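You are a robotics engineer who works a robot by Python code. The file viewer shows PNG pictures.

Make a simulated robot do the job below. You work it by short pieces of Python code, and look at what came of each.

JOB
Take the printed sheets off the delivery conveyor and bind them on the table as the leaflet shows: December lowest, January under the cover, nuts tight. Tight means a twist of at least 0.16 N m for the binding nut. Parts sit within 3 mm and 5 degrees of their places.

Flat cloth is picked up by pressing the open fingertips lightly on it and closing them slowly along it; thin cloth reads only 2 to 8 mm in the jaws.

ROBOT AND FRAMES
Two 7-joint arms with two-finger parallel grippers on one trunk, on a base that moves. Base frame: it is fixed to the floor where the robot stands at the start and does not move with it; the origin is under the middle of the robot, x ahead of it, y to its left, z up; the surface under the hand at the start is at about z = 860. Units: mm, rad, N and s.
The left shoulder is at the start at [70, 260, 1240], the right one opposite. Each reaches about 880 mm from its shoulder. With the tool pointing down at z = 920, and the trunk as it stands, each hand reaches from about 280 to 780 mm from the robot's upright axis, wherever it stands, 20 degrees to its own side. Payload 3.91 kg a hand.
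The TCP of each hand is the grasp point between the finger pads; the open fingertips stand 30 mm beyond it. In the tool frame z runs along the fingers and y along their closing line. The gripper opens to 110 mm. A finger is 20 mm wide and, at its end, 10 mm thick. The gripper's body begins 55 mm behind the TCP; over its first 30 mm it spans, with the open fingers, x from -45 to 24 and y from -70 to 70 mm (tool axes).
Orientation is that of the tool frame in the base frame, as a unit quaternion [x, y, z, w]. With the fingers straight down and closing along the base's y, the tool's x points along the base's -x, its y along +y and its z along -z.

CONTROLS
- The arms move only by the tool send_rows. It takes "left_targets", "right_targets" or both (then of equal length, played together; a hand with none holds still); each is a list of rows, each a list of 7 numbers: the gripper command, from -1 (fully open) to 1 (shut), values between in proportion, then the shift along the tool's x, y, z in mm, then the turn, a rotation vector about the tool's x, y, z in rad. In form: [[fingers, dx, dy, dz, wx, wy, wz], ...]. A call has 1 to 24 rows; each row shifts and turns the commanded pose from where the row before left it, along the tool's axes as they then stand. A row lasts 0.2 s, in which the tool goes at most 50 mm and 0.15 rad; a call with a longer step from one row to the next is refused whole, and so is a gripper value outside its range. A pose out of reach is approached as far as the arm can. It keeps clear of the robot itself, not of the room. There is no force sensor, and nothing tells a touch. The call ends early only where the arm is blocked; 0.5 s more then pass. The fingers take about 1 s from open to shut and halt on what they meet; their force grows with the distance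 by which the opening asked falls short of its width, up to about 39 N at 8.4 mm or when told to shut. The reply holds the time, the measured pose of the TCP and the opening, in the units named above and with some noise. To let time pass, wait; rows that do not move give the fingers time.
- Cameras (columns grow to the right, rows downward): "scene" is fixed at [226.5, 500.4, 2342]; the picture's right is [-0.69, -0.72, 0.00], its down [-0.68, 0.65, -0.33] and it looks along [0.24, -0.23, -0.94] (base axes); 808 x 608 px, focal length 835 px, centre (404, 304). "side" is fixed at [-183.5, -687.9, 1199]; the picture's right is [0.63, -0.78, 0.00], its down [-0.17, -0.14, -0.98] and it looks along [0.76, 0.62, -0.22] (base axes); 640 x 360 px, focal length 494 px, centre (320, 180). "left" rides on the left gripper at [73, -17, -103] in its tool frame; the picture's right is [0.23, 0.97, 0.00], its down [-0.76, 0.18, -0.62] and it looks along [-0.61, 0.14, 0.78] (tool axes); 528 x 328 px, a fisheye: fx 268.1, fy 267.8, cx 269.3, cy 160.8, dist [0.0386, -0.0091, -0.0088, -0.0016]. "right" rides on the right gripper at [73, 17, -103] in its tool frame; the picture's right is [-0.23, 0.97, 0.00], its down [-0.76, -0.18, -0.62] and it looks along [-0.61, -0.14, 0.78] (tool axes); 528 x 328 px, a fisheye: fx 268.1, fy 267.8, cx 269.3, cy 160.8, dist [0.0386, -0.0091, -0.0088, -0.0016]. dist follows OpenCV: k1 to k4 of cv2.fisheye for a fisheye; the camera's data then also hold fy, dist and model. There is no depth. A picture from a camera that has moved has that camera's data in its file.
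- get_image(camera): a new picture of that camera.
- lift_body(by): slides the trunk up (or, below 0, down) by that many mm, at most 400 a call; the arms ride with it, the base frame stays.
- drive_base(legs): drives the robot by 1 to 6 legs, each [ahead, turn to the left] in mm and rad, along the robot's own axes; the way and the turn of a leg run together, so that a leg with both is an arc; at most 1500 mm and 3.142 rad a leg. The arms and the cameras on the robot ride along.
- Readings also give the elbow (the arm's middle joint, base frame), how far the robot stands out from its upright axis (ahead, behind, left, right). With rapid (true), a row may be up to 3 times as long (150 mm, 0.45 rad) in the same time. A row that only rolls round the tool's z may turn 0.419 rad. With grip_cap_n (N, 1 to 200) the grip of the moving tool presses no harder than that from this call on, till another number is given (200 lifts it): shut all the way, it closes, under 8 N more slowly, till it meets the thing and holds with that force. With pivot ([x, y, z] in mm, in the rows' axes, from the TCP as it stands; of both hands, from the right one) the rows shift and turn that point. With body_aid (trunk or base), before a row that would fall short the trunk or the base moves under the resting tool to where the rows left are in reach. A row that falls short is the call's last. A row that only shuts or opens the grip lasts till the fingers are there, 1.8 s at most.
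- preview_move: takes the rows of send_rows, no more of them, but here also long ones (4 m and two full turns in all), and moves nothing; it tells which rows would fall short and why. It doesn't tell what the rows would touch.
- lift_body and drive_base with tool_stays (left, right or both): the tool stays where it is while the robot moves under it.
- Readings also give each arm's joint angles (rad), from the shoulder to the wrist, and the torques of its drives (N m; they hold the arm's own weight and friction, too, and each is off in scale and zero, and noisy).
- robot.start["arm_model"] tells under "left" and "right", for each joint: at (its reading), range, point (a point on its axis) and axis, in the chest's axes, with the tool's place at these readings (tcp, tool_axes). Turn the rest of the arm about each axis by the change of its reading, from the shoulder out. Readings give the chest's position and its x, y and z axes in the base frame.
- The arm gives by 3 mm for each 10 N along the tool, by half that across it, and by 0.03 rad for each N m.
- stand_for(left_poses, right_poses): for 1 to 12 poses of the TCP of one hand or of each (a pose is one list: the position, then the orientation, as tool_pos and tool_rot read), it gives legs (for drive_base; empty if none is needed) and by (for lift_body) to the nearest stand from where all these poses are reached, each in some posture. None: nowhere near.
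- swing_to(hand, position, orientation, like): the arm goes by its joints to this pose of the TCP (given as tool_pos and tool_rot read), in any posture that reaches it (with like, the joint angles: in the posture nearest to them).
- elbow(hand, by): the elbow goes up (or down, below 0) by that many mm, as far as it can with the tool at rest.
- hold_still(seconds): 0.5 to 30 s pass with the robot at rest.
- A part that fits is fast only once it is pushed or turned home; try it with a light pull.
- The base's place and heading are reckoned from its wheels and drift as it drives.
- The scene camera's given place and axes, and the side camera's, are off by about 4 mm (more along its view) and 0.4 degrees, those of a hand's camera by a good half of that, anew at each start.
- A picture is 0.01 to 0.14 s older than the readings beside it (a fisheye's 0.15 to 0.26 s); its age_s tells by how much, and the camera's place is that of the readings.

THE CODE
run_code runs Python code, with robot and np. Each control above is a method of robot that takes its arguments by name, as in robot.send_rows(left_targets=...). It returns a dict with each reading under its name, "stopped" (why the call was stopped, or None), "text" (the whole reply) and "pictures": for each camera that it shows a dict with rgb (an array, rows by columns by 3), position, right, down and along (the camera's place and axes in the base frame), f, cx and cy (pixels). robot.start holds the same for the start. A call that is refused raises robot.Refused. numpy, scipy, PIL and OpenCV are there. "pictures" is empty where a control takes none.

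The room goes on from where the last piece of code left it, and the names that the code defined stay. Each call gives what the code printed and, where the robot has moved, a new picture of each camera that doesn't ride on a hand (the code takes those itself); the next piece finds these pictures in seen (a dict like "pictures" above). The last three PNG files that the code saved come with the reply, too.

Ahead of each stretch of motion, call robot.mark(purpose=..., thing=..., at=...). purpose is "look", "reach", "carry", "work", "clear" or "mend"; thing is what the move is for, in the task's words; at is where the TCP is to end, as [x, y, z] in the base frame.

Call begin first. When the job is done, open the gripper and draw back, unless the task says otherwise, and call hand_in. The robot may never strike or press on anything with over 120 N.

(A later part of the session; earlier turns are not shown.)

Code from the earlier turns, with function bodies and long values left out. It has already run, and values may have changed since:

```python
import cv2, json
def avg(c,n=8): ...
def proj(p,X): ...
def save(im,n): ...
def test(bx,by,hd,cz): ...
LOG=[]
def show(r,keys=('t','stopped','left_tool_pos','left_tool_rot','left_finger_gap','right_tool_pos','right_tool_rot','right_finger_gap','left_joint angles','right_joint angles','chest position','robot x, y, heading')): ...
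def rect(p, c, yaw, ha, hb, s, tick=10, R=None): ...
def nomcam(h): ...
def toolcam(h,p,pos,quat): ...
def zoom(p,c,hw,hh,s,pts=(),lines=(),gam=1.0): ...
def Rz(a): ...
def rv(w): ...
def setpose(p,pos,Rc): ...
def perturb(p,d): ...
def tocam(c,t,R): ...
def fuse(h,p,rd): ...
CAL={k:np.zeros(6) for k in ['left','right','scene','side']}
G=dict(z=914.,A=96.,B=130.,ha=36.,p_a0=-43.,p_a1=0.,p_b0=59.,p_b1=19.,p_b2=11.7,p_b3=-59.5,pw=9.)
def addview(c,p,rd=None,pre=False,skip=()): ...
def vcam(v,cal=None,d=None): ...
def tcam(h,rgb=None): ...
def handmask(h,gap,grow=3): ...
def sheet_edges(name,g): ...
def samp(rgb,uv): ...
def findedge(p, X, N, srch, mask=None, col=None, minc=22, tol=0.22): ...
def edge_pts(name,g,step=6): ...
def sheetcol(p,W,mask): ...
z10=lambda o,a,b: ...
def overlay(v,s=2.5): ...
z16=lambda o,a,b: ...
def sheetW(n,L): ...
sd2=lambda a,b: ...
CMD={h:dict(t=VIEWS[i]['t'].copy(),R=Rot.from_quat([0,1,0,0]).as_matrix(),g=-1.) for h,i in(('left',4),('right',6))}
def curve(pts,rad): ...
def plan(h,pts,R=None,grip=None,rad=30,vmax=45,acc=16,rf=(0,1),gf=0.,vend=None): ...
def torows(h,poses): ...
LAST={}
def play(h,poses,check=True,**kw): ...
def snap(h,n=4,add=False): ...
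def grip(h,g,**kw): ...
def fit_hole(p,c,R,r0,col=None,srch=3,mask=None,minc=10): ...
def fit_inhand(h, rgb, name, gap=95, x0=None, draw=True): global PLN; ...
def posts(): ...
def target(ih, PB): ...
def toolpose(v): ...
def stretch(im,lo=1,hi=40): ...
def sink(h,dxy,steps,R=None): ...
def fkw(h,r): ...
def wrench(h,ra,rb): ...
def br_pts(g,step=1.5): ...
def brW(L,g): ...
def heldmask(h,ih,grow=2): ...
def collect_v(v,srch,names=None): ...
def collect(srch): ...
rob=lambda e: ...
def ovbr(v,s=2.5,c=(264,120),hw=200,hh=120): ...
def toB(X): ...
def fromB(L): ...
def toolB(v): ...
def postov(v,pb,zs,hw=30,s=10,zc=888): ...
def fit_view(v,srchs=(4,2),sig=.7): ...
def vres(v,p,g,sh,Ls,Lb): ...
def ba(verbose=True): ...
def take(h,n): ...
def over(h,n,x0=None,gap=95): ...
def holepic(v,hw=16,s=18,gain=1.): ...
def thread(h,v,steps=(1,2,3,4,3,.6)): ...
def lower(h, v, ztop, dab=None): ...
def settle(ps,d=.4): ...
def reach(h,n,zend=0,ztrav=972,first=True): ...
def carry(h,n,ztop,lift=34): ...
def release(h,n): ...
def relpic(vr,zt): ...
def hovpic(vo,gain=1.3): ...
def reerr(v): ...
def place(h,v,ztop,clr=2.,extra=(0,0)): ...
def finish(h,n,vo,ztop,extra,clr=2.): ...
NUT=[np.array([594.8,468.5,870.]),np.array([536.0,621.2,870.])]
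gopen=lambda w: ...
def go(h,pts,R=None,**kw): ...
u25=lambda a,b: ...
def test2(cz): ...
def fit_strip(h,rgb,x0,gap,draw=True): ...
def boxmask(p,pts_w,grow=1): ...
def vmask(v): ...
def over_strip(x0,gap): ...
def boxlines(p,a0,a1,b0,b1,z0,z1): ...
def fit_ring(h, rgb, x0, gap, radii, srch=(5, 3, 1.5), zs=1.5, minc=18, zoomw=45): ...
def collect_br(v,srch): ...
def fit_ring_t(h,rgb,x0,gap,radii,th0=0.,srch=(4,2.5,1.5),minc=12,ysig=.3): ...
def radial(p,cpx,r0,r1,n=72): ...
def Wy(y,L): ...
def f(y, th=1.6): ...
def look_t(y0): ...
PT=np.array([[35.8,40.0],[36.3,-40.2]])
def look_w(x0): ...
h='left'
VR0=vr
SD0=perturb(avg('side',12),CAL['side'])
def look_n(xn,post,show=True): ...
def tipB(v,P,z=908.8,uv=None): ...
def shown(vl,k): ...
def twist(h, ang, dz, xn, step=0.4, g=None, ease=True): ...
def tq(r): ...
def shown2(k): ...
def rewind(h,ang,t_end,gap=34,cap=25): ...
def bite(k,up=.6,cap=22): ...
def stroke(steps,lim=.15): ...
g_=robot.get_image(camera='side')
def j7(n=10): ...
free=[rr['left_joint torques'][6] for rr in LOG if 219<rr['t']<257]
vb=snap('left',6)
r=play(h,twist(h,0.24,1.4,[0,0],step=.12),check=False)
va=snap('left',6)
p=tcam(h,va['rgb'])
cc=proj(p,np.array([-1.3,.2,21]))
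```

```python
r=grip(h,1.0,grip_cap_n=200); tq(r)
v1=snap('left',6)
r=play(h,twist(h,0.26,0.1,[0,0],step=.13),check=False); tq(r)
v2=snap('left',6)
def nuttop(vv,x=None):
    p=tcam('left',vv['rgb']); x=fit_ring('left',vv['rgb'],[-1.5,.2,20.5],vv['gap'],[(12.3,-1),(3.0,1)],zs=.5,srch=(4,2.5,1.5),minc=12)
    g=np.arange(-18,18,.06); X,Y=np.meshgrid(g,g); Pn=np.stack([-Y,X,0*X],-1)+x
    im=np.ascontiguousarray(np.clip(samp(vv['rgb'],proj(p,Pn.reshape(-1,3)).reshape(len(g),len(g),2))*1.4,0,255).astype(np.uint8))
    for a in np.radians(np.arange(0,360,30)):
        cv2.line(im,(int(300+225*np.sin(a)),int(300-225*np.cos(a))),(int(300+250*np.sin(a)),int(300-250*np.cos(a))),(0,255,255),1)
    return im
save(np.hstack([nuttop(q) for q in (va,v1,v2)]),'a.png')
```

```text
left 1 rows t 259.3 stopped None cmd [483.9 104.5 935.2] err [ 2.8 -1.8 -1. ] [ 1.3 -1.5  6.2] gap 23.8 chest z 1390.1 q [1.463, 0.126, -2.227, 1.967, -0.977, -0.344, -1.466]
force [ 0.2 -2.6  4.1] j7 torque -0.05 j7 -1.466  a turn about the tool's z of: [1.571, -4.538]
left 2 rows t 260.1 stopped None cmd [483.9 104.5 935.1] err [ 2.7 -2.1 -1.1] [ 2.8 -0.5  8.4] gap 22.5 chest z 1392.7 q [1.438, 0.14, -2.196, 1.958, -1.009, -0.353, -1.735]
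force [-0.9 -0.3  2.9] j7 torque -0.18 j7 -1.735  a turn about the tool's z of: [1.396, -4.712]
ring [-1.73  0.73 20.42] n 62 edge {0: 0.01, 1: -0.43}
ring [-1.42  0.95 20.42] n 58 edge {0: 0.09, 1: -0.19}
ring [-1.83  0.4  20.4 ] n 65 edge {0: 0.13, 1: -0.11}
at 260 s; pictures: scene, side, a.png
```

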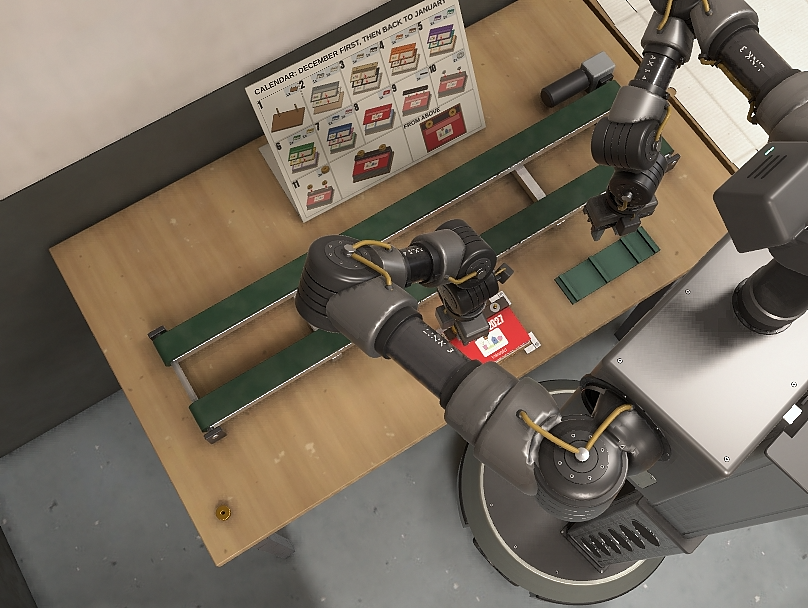

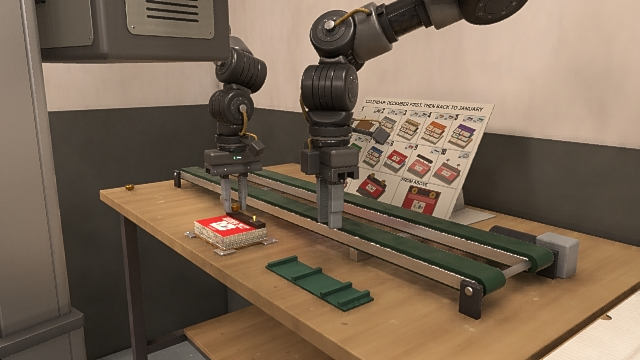

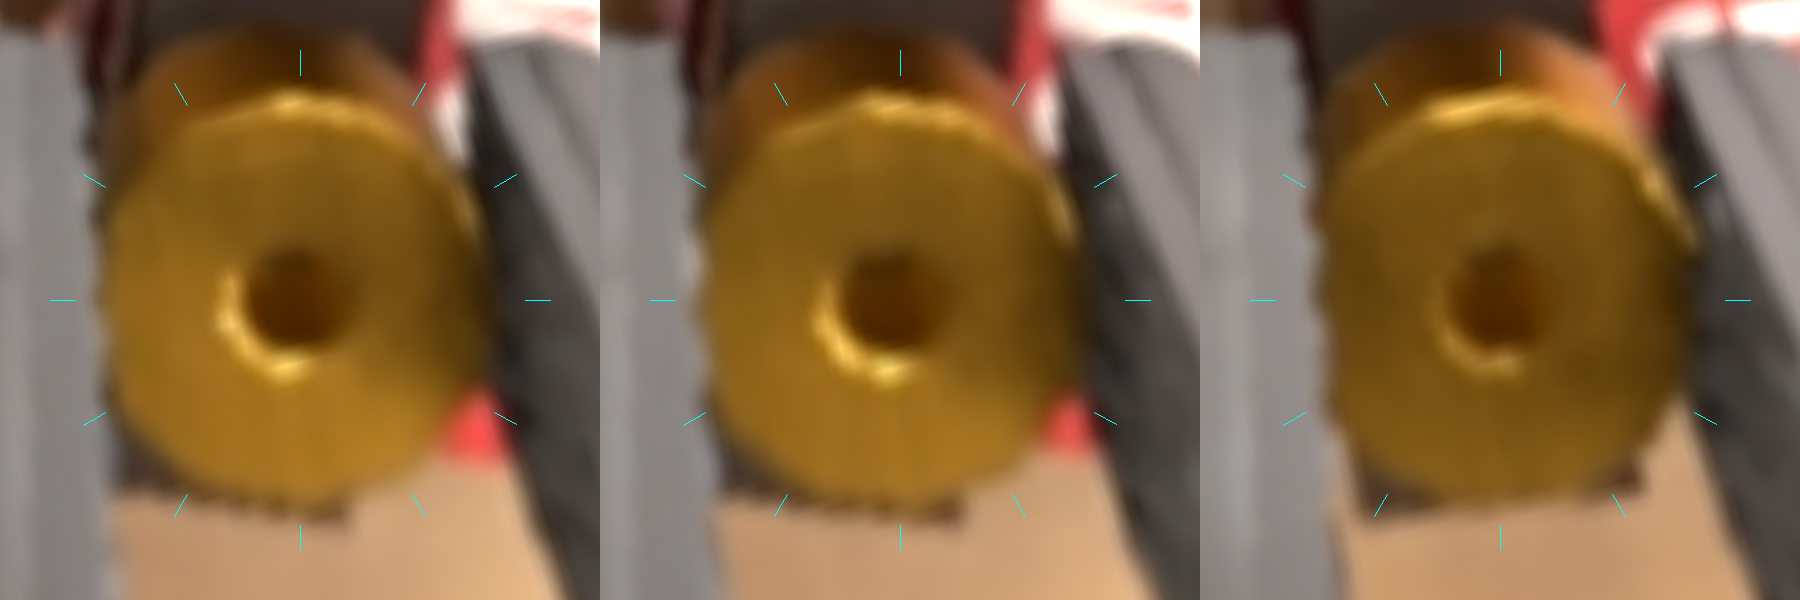

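```python
r=play(h,twist(h,0.14,0.0,[0,0],step=.14),check=False); tq(r)
v3=snap('left',6)
save(np.hstack([nuttop(q) for q in (v2,v3)]),'a.png')
```

```text
left 1 rows t 260.8 stopped None cmd [483.9 104.5 935.1] err [ 2.7 -1.9 -1.2] [-1.7 -1.  15.2] gap 22.1 chest z 1392.6 q [1.445, 0.138, -2.208, 1.958, -0.995, -0.349, -1.871]
force [-3.  -1.5  2.6] j7 torque -0.38 j7 -1.871  a turn about the tool's z of: [1.222, -4.887]
ring [-1.83  0.4  20.4 ] n 65 edge {0: 0.13, 1: -0.11}
ring [-1.84  0.38 20.38] n 62 edge {0: 0.11, 1: -0.12}
at 261 s; pictures: scene, side, a.png
```

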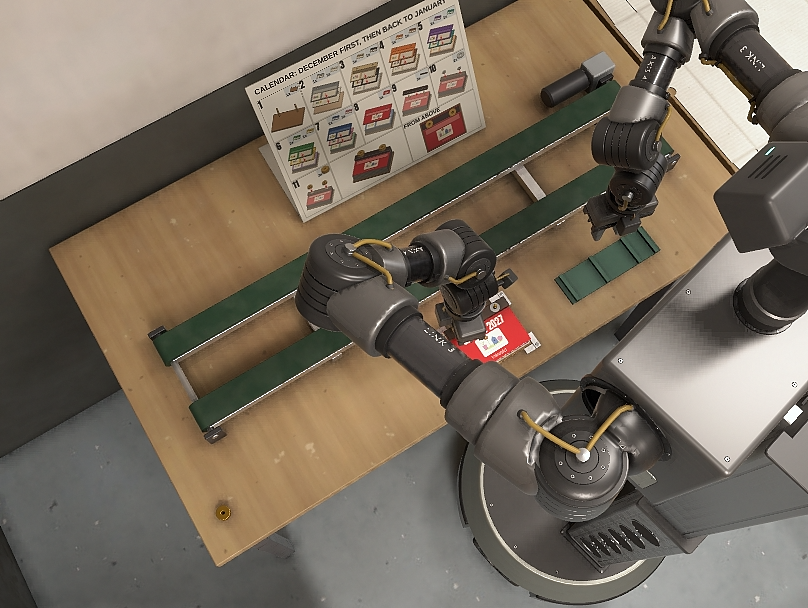

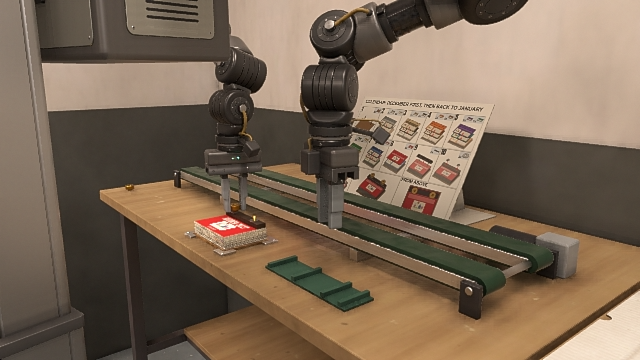

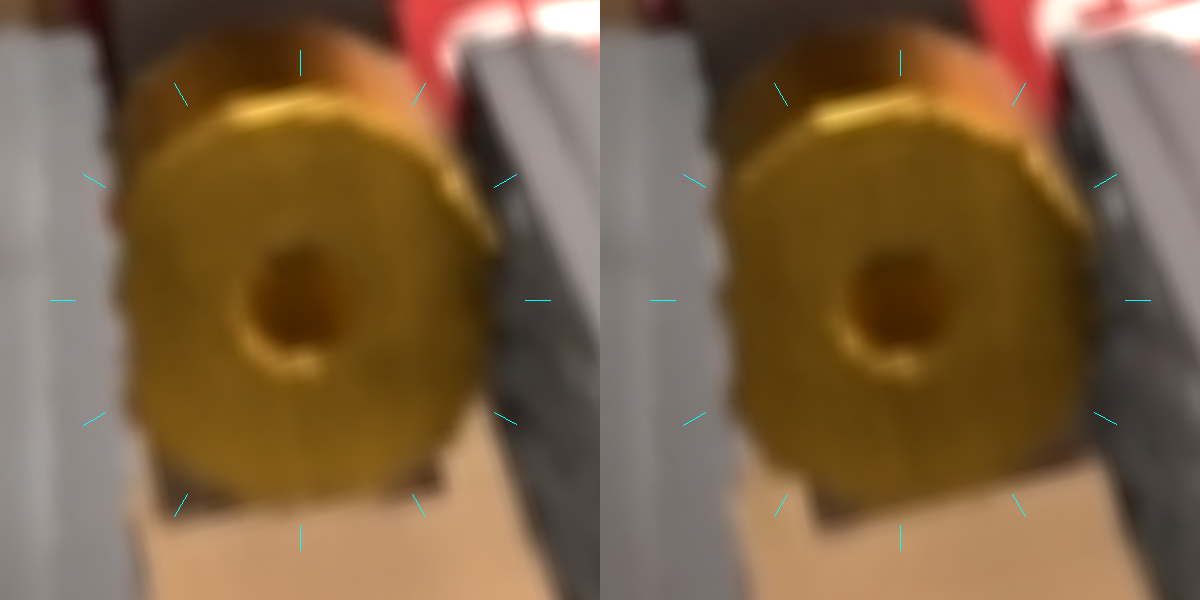

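```python
c=CMD[h]
robot.mark(purpose='clear',thing='binding nut',at=(c['t']+[0,0,40]).tolist())
r=grip(h,gopen(38),grip_cap_n=200); tq(r)
def rollplan(h,pts,roll,f0=.1,f1=.85,**kw):
    c=CMD[h]; ps=settle(plan(h,pts,**kw)); n=len(ps); out=[]
    for i,(t,R,g) in enumerate(ps):
        f=np.clip(((i+1)/n-f0)/(f1-f0),0,1); f=.6*f+.4*(f*f*(3-2*f))
        out.append((t,c['R']@rv(np.array([0,0,roll*f])),g))
    return out
hov=np.array([NUT[1][0]-1.5,NUT[1][1]+.8,917.])
p1=c['t'].copy(); p1[2]=978; p2=hov.copy(); p2[2]=965
ps=rollplan(h,[p1,p2,hov],-2.7,rad=30)
rows=torows(h,ps); print(len(rows),np.abs(np.array(rows)[:,6]).max())
pv=robot.preview_move(left_targets=rows)['text']; print(pv)
robot.mark(purpose='reach',thing='binding nut',at=[hov[0],hov[1],892.7])
if pv=='every row is in reach':
    try:
        r=play(h,ps,check=False)
        vl=snap('left',10)
        x_=fit_ring(h,vl['rgb'],[-1.3,0,46.5],0,[(12.3,-1),(3.0,1)],zs=1.0,srch=(7,4,2.5,1.5),minc=12); save(LAST['im'],'a.png')
    except robot.Refused as e: print('refused',e)
```

```text
left 1 rows t 261.7 stopped None cmd [483.9 104.5 935.1] err [ 2.6  0.1 -2.5] [0.  0.  5.2] gap 38.0 chest z 1392.6 q [1.445, 0.138, -2.21, 1.957, -0.991, -0.351, -1.885]
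force [-0.3 -1.3 -0.2] j7 torque -0.06 j7 -1.885  a turn about the tool's z of: [1.222, -4.887]
18 0.23977393689986307
every row is in reach
refused row 4 steps farther than a row can; nothing moved
at 262 s; pictures: scene, side
```

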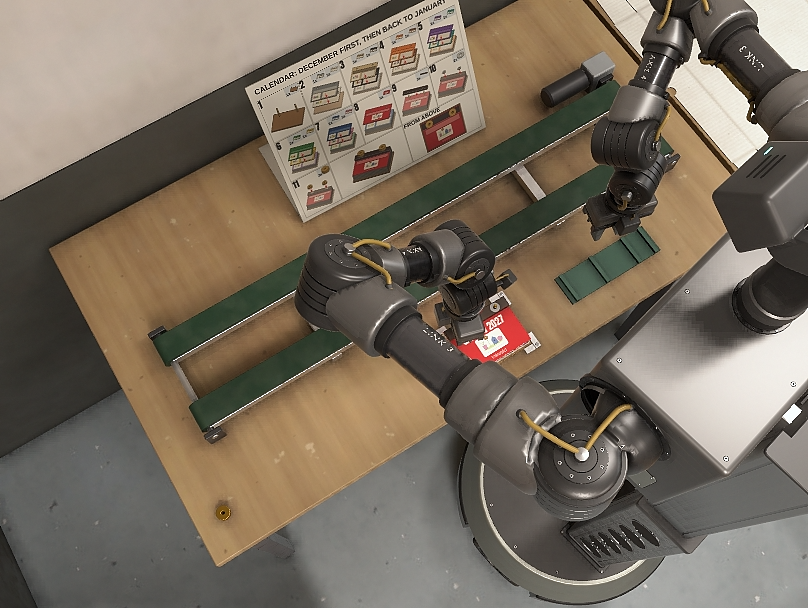

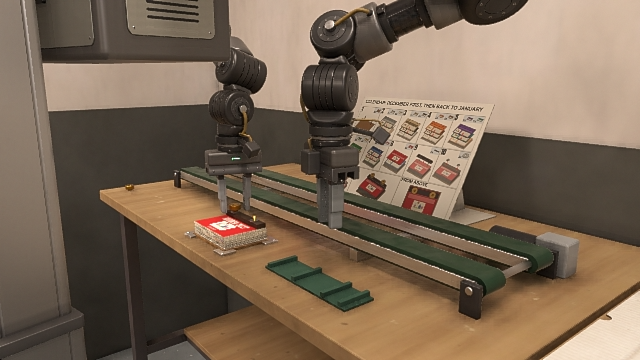

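```python
def rollplan(h,pts,roll,**kw):
    c=CMD[h]; ps=settle(plan(h,pts,**kw)); n=len(ps)
    w=np.ones(n); w[0]=.6; w[-2]=.5; w[-1]=0; f=np.cumsum(w)/w.sum()
    return [(t,c['R']@rv(np.array([0,0,roll*f[i]])),g) for i,(t,R,g) in enumerate(ps)]
ps=rollplan(h,[p1,p2,hov],-2.35,rad=30)
rows=torows(h,ps); print(len(rows),np.abs(np.array(rows)[:,6]).max())
pv=robot.preview_move(left_targets=rows)['text']; print(pv)
robot.mark(purpose='reach',thing='binding nut',at=[hov[0],hov[1],892.7])
assert pv=='every row is in reach'
r=play(h,ps,check=False)
vl=snap('left',10)
x_=fit_ring(h,vl['rgb'],[-1.3,0,46.5],0,[(12.3,-1),(3.0,1)],zs=1.0,srch=(7,4,2.5,1.5),minc=12); save(LAST['im'],'a.png')
def nutrect(vv,x):
    p=tcam('left',vv['rgb'])
    g=np.arange(-18,18,.04); X,Y=np.meshgrid(g,g); Pn=np.stack([-Y,X,0*X],-1)+x
    im=np.ascontiguousarray(np.clip(samp(vv['rgb'],proj(p,Pn.reshape(-1,3)).reshape(len(g),len(g),2))*1.3,0,255).astype(np.uint8))
    for a in np.radians(np.arange(0,360,30)):
        cv2.line(im,(int(450+335*np.sin(a)),int(450-335*np.cos(a))),(int(450+375*np.sin(a)),int(450-375*np.cos(a))),(0,255,255),1)
    return im
save(nutrect(vl,x_),'b.png')
vr=snap('right',10); pr_=vcam(vr); sd=perturb(avg('side',12),CAL['side'])
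save(np.hstack([zoom(pr_,proj(vcam(VR0),fromB([30,0,900])),45,45,10)[0],zoom(sd,proj(sd,fromB([30,0,900])),37.5,37.5,12)[0]]),'c.png')
```

```text
18 0.1459627329192549
every row is in reach
left 18 rows t 265.5 stopped None cmd [534.5 622.  917. ] err [ 0.   0.6 -2.4] [-4.  -0.6  8.7] gap 38.0 chest z 1384.1 q [1.354, 1.175, -2.094, 1.29, -0.848, 0.108, -1.108]
ring [ 0.48  1.53 47.  ] n 96 edge {0: -0.23, 1: -0.64}
at 266 s; pictures: scene, side, a.png, b.png, c.png
```

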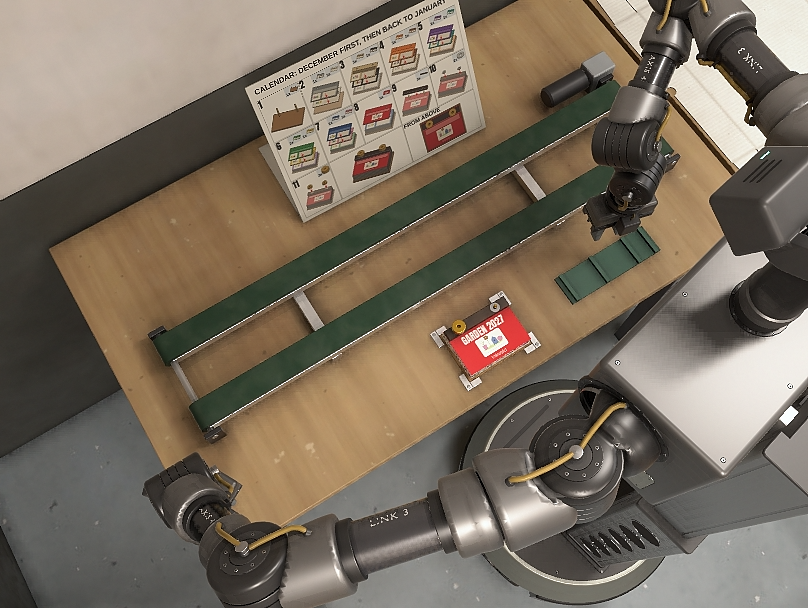

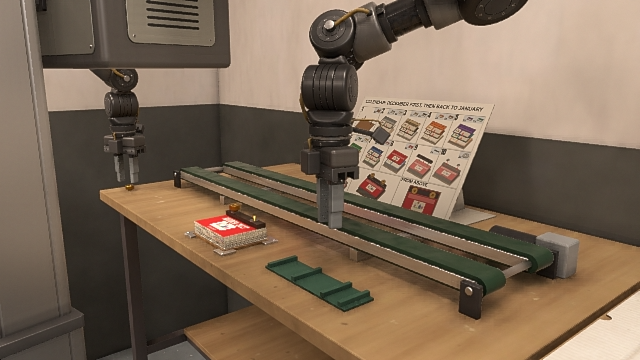

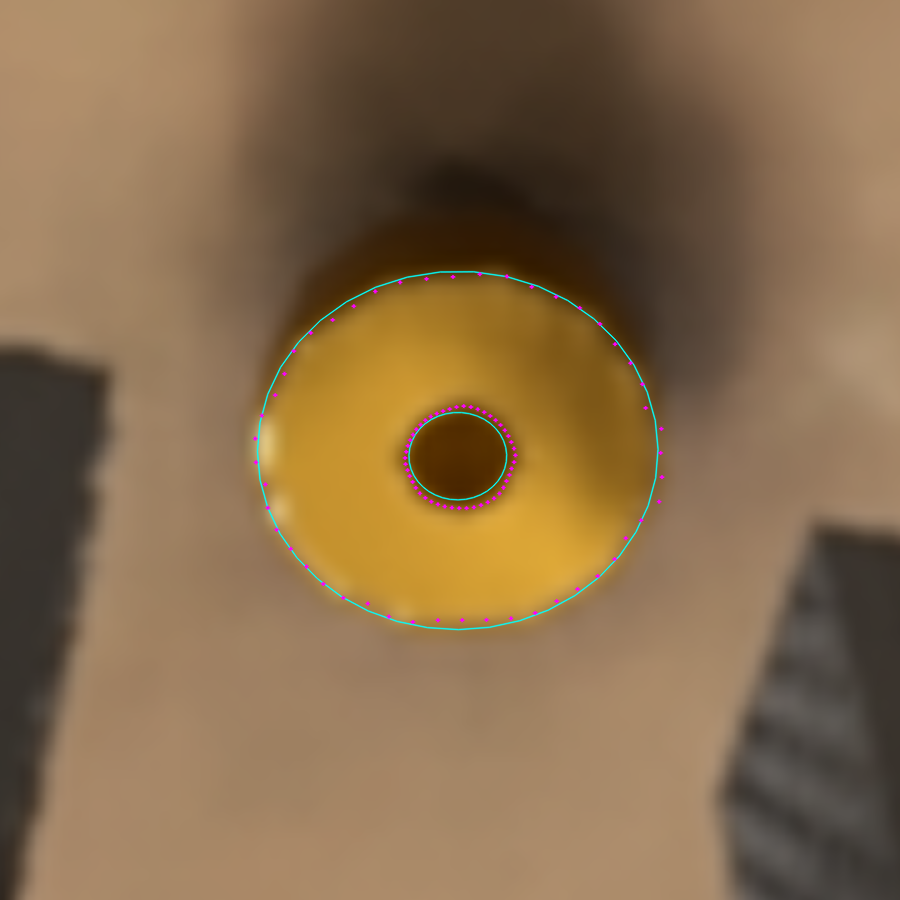

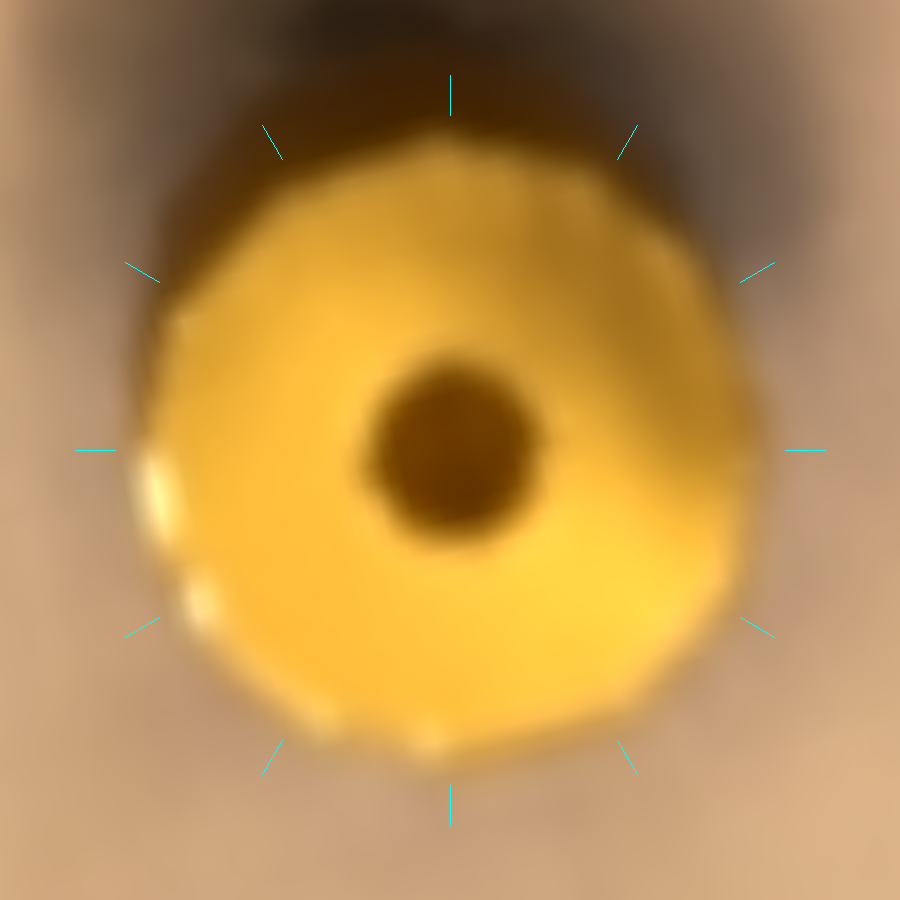

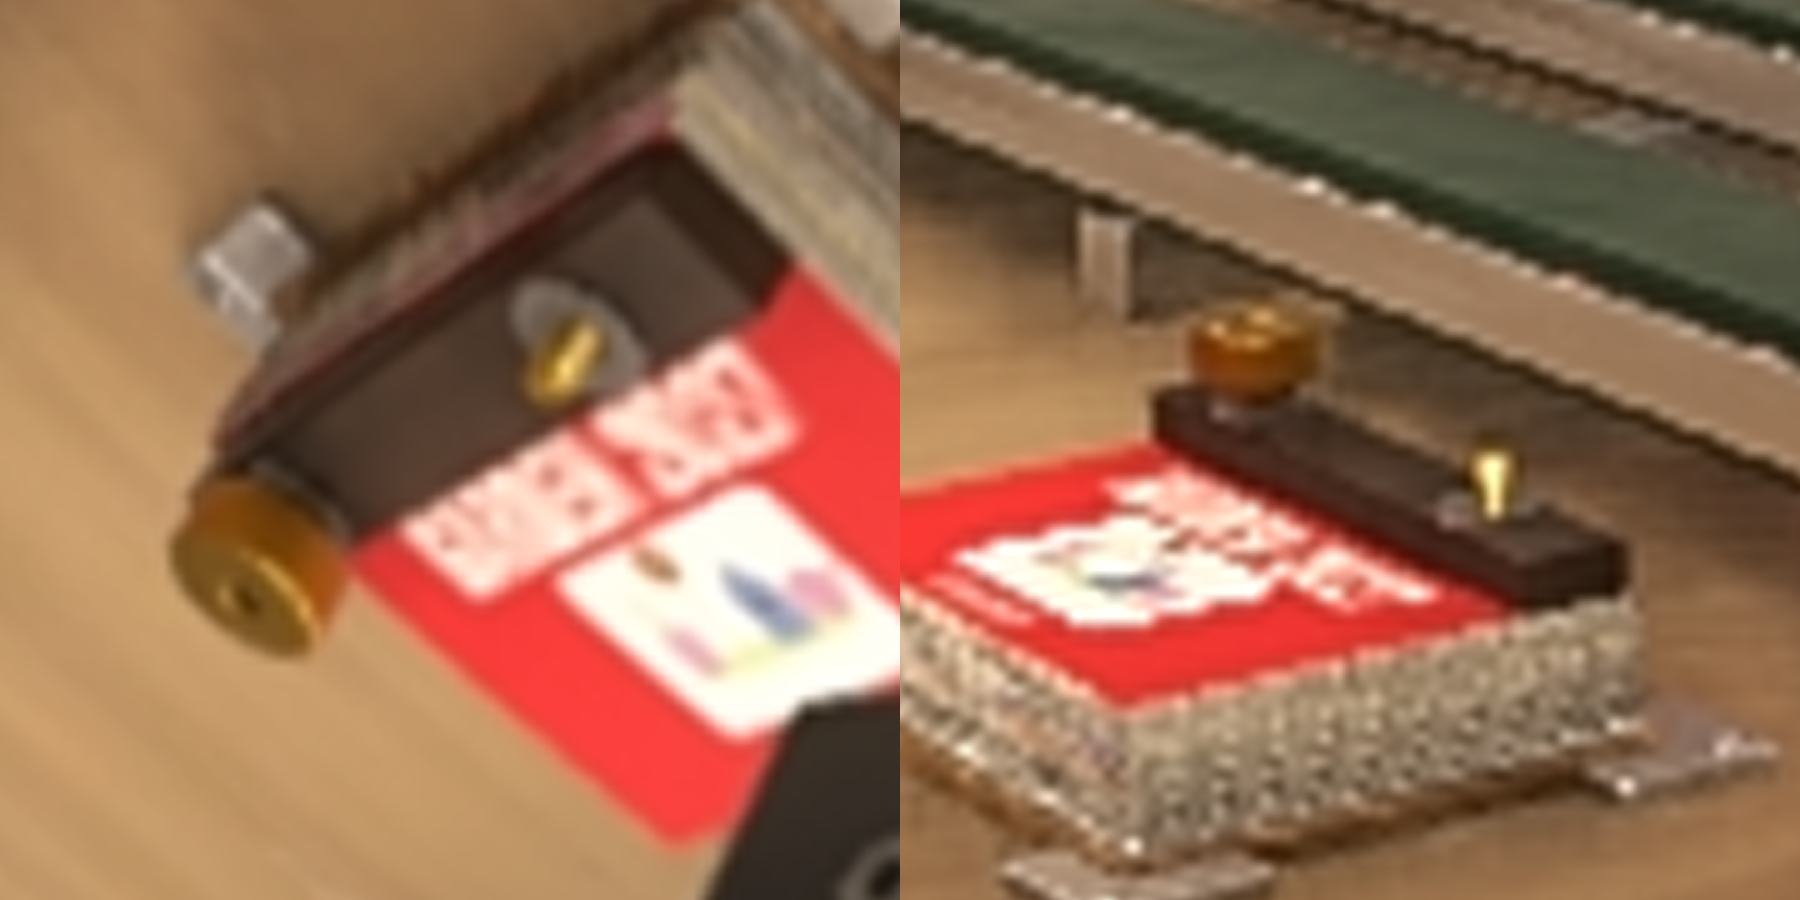

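```python
c=CMD[h]; r0=LAST['r']
Rn=c['R']@rv(np.array([0,0,np.radians(-18)]))
t2=c['t']+c['R']@np.array([2.2,1.2,23.0])
r=go(h,[t2],Rn,vmax=14,rf=(0,.9),settle=True); print(wrench(h,r,r0))
vl=snap('left',8); p=tcam(h,vl['rgb'])
x_=fit_ring(h,vl['rgb'],[-1.3,0,23],vl['gap'],[(12.3,-1),(3.2,1)],zs=1.5,srch=(4,2.5,1.5),minc=12); a=LAST['im']
save(np.hstack([a,nutrect(vl,x_)]),'a.png')
sd=perturb(avg('side',8),CAL['side'])
save(zoom(sd,proj(sd,np.array(NUT[1])),20,15,24)[0],'b.png')
```

```text
left 4 rows t 266.5 stopped None cmd [536.9 621.5 894. ] err [-0.  -0.7 -2.6] [-5.   2.7  2.4] gap 38.0 chest z 1389.1 q [1.243, 1.126, -2.037, 1.203, -0.805, 0.122, -0.817]
[ 1.86 -1.59 -0.64  0.25  0.58  0.06]
ring [-2.12  0.87 25.6 ] n 96 edge {0: -0.43, 1: -0.48}
at 267 s; pictures: scene, side, a.png, b.png
```

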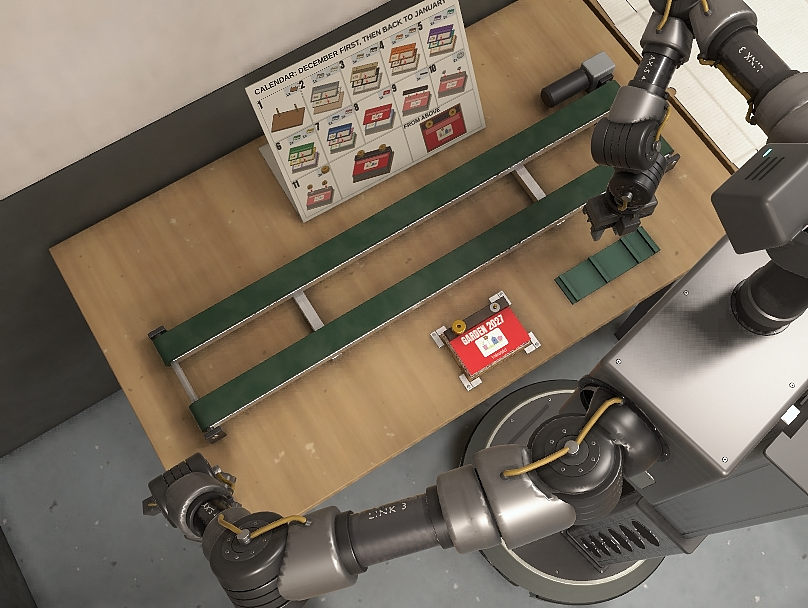

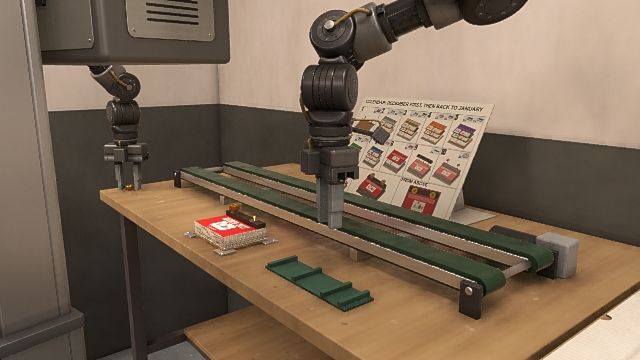

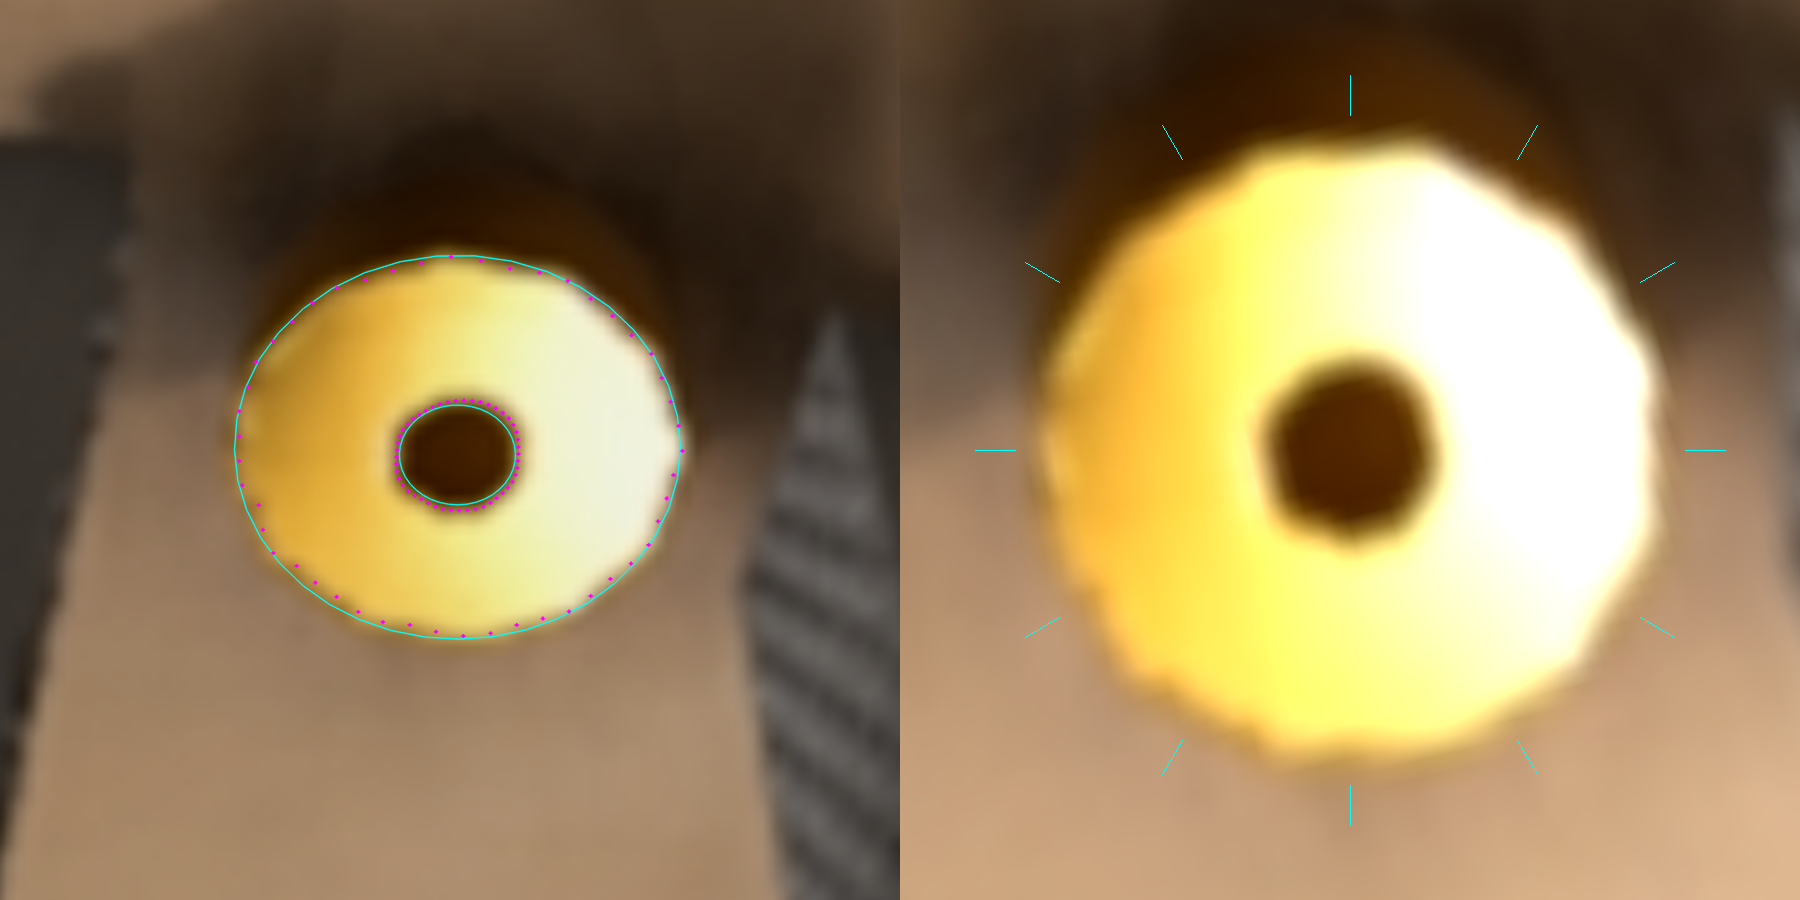

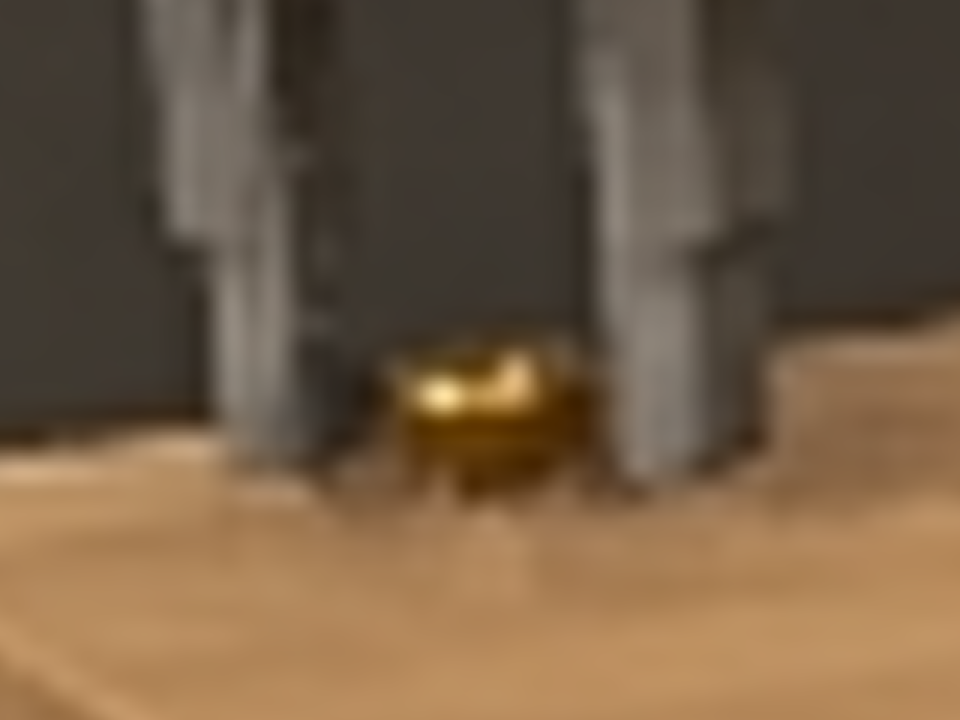

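```python
c=CMD[h]
t1=c['t']+c['R']@np.array([1.4,0.2,-.5])
r=play(h,[(t1,c['R'],c['g']),(t1,c['R'],1.0)],check=False,grip_cap_n=25); print(wrench(h,r,r0))
vl=snap('left',8); p=tcam(h,vl['rgb'])
x_=fit_ring(h,vl['rgb'],[-1.3,0,21.5],vl['gap'],[(11.9,-1),(3.5,1)],zs=1.,srch=(4,2.5,1.5),minc=12); save(LAST['im'],'a.png')
Rr=c['R']; print('yaw rel',np.arctan2(Rr[1,1],Rr[0,1])-G['byaw'])
# where the right post stands now: shift against the first picture from the parked right hand and the side camera
vr=snap('right',12); sd=perturb(avg('side',12),CAL['side'])
cc=proj(vcam(VR0),fromB([*PT[1],904])); cs=proj(sd,fromB([*PT[1],904]))
save(np.vstack([np.hstack([zoom(vcam(q),cc,14,14,24)[0] for q in (VR0,vr)]),np.hstack([zoom(q,cs,14,14,24)[0] for q in (SD0,sd)])]),'b.png')
```

```text
left 2 rows t 267.8 stopped None cmd [538.2 622.1 894.5] err [ 0.7 -0.7 -0.1] [-5.   2.7  0.5] gap 23.0 chest z 1389.1 q [1.246, 1.124, -2.035, 1.196, -0.808, 0.127, -0.822]
[ 0.83 -1.27 -3.22  0.22  0.28  0.06]
ring [-2.61  0.34 22.61] n 77 edge {0: -0.34, 1: 0.08}
yaw rel -0.7718897107090645
at 268 s; pictures: scene, side, a.png, b.png
```

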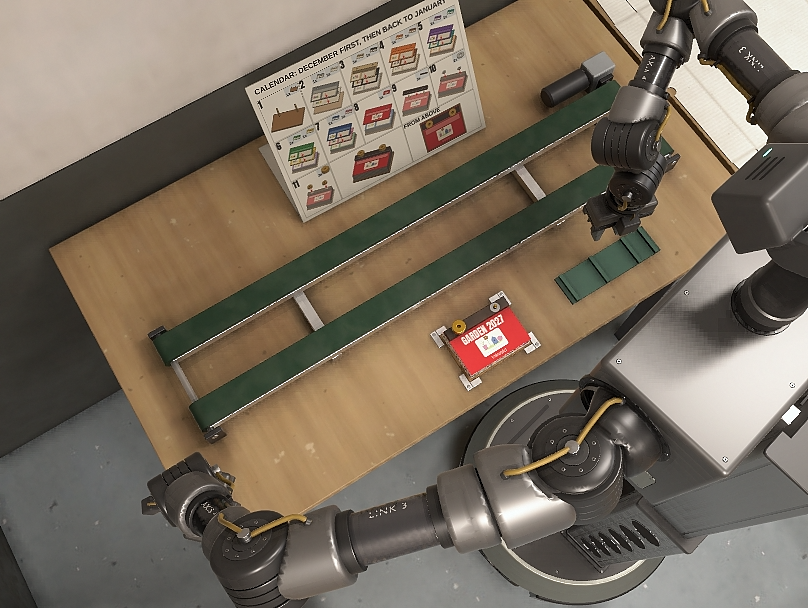

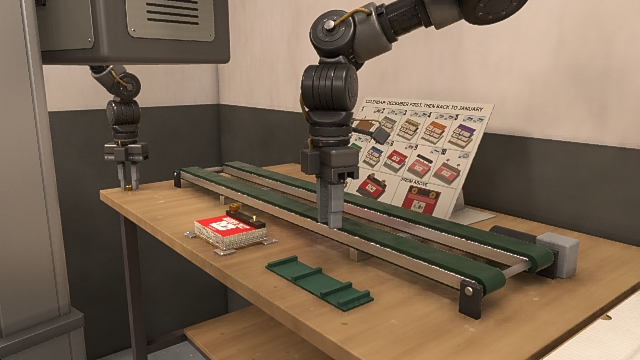

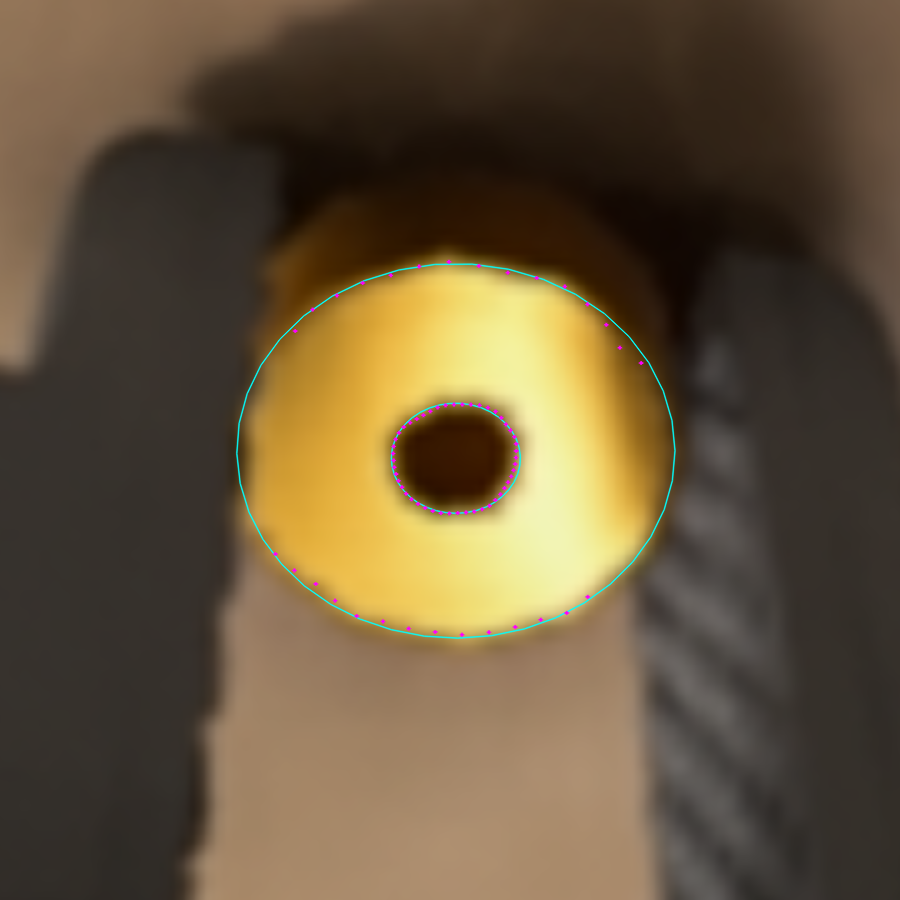

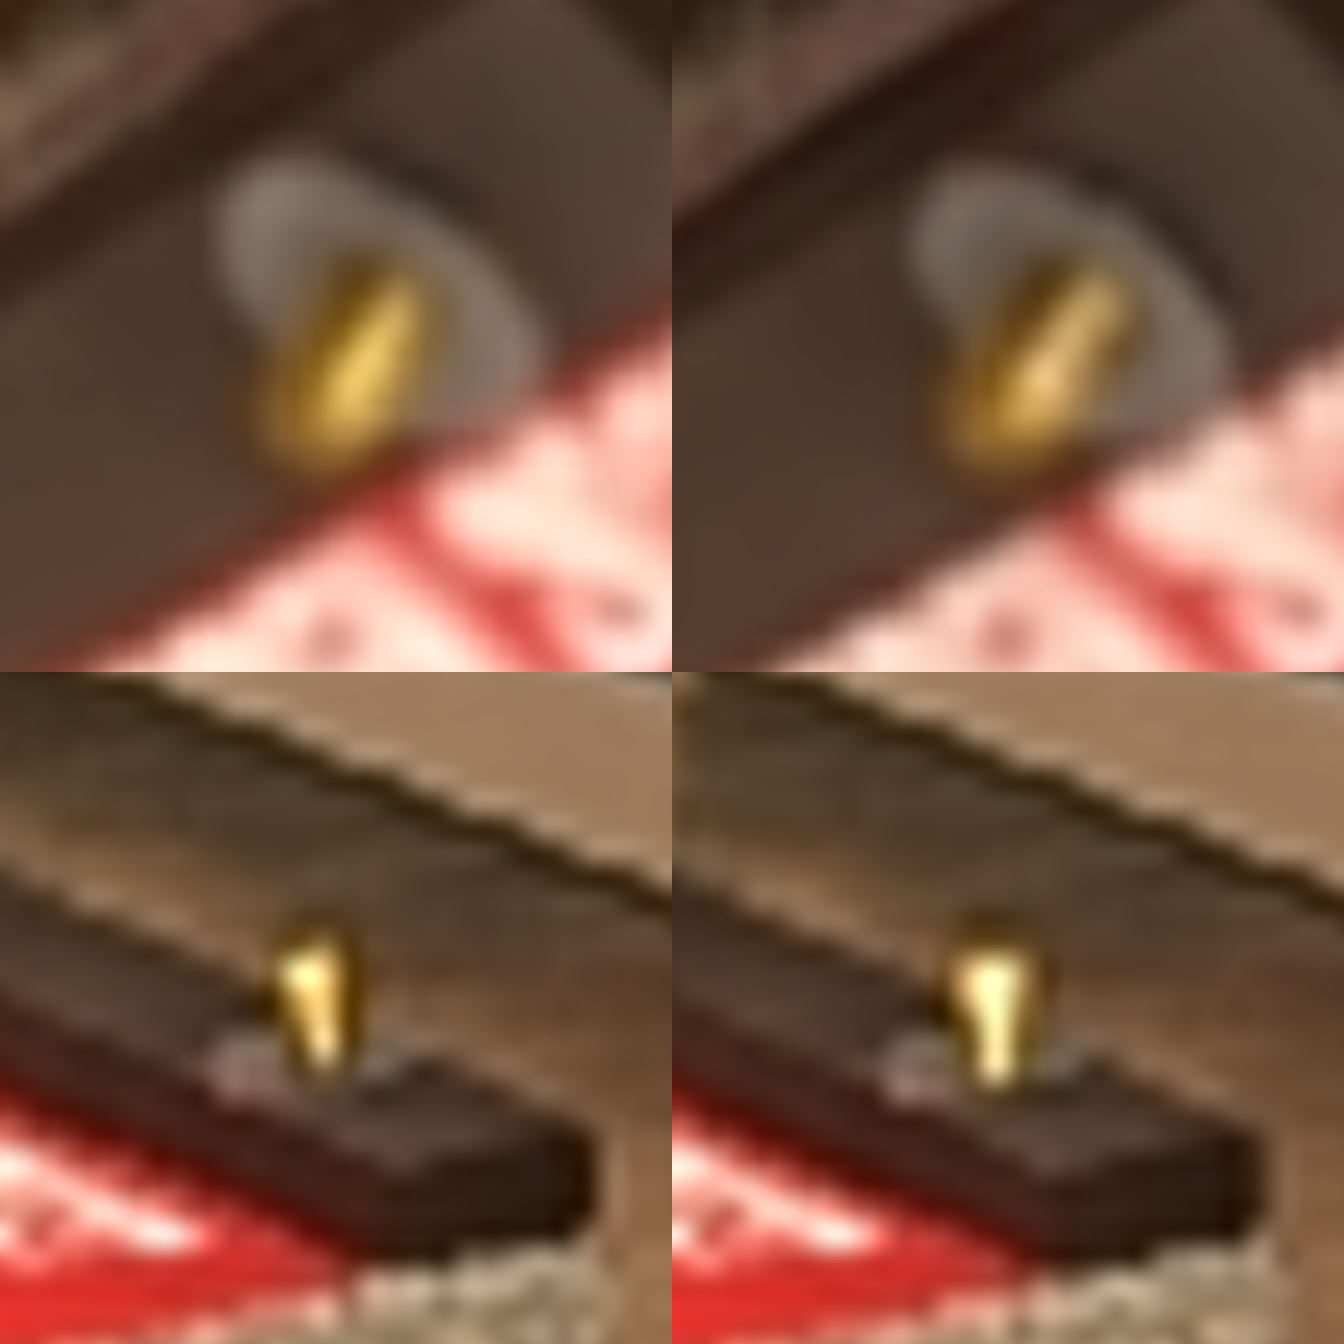

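```python
c=CMD[h]
PT=np.array([[35.5,39.7],[35.3,-40.3]])
tgt=fromB([33.6,-39.2,947.0])
robot.mark(purpose='carry',thing='binding nut',at=[tgt[0],tgt[1],938.])
p1=c['t'].copy(); p1[2]=965; p2=tgt.copy(); p2[2]=970
ps=rollplan(h,[p1,p2,tgt],-1.92,rad=24)
rows=torows(h,ps); print(len(rows),np.abs(np.array(rows)[:,6]).max())
pv=robot.preview_move(left_targets=rows)['text']; assert pv=='every row is in reach',pv
r=play(h,ps,check=False)
vl=snap('left',8)
x2=fit_ring(h,vl['rgb'],[-2,0.2,22],vl['gap'],[(12.3,-1),(3.0,1)],zs=1.,srch=(4,2.5,1.5),minc=12)
xn2=x2+np.array([-.57,0.,1.])*(1.0)
vl=look_n(xn2,1)
save(ovbr(vl,4),'a.png'); shown(vl,1)
```

```text
21 0.10052356020942434
left 21 rows t 272.3 stopped None cmd [467.1  25.8 947. ] err [ 3.5 -2.5  0.4] [ 0.  0. -1.] gap 23.0 chest z 1388.4 q [1.361, -0.021, -2.007, 1.871, -1.216, -0.325, 2.819]
ring [-2.1   0.18 22.02] n 75 edge {0: -0.21, 1: -0.09}
view {} br 16 mad 0.07 d [-1.99  0.07 -0.62  0.02  0.11 -0.04] tool [468.69  23.68 946.09] -cmd [ 1.55 -2.1  -0.91] [-0.45  1.54 -0.2 ]
nut top B [ 38.02 -41.88 923.07] bottom [ 38.   -41.89 910.07]
at 272 s; pictures: scene, side, a.png, b.png, c.png
```

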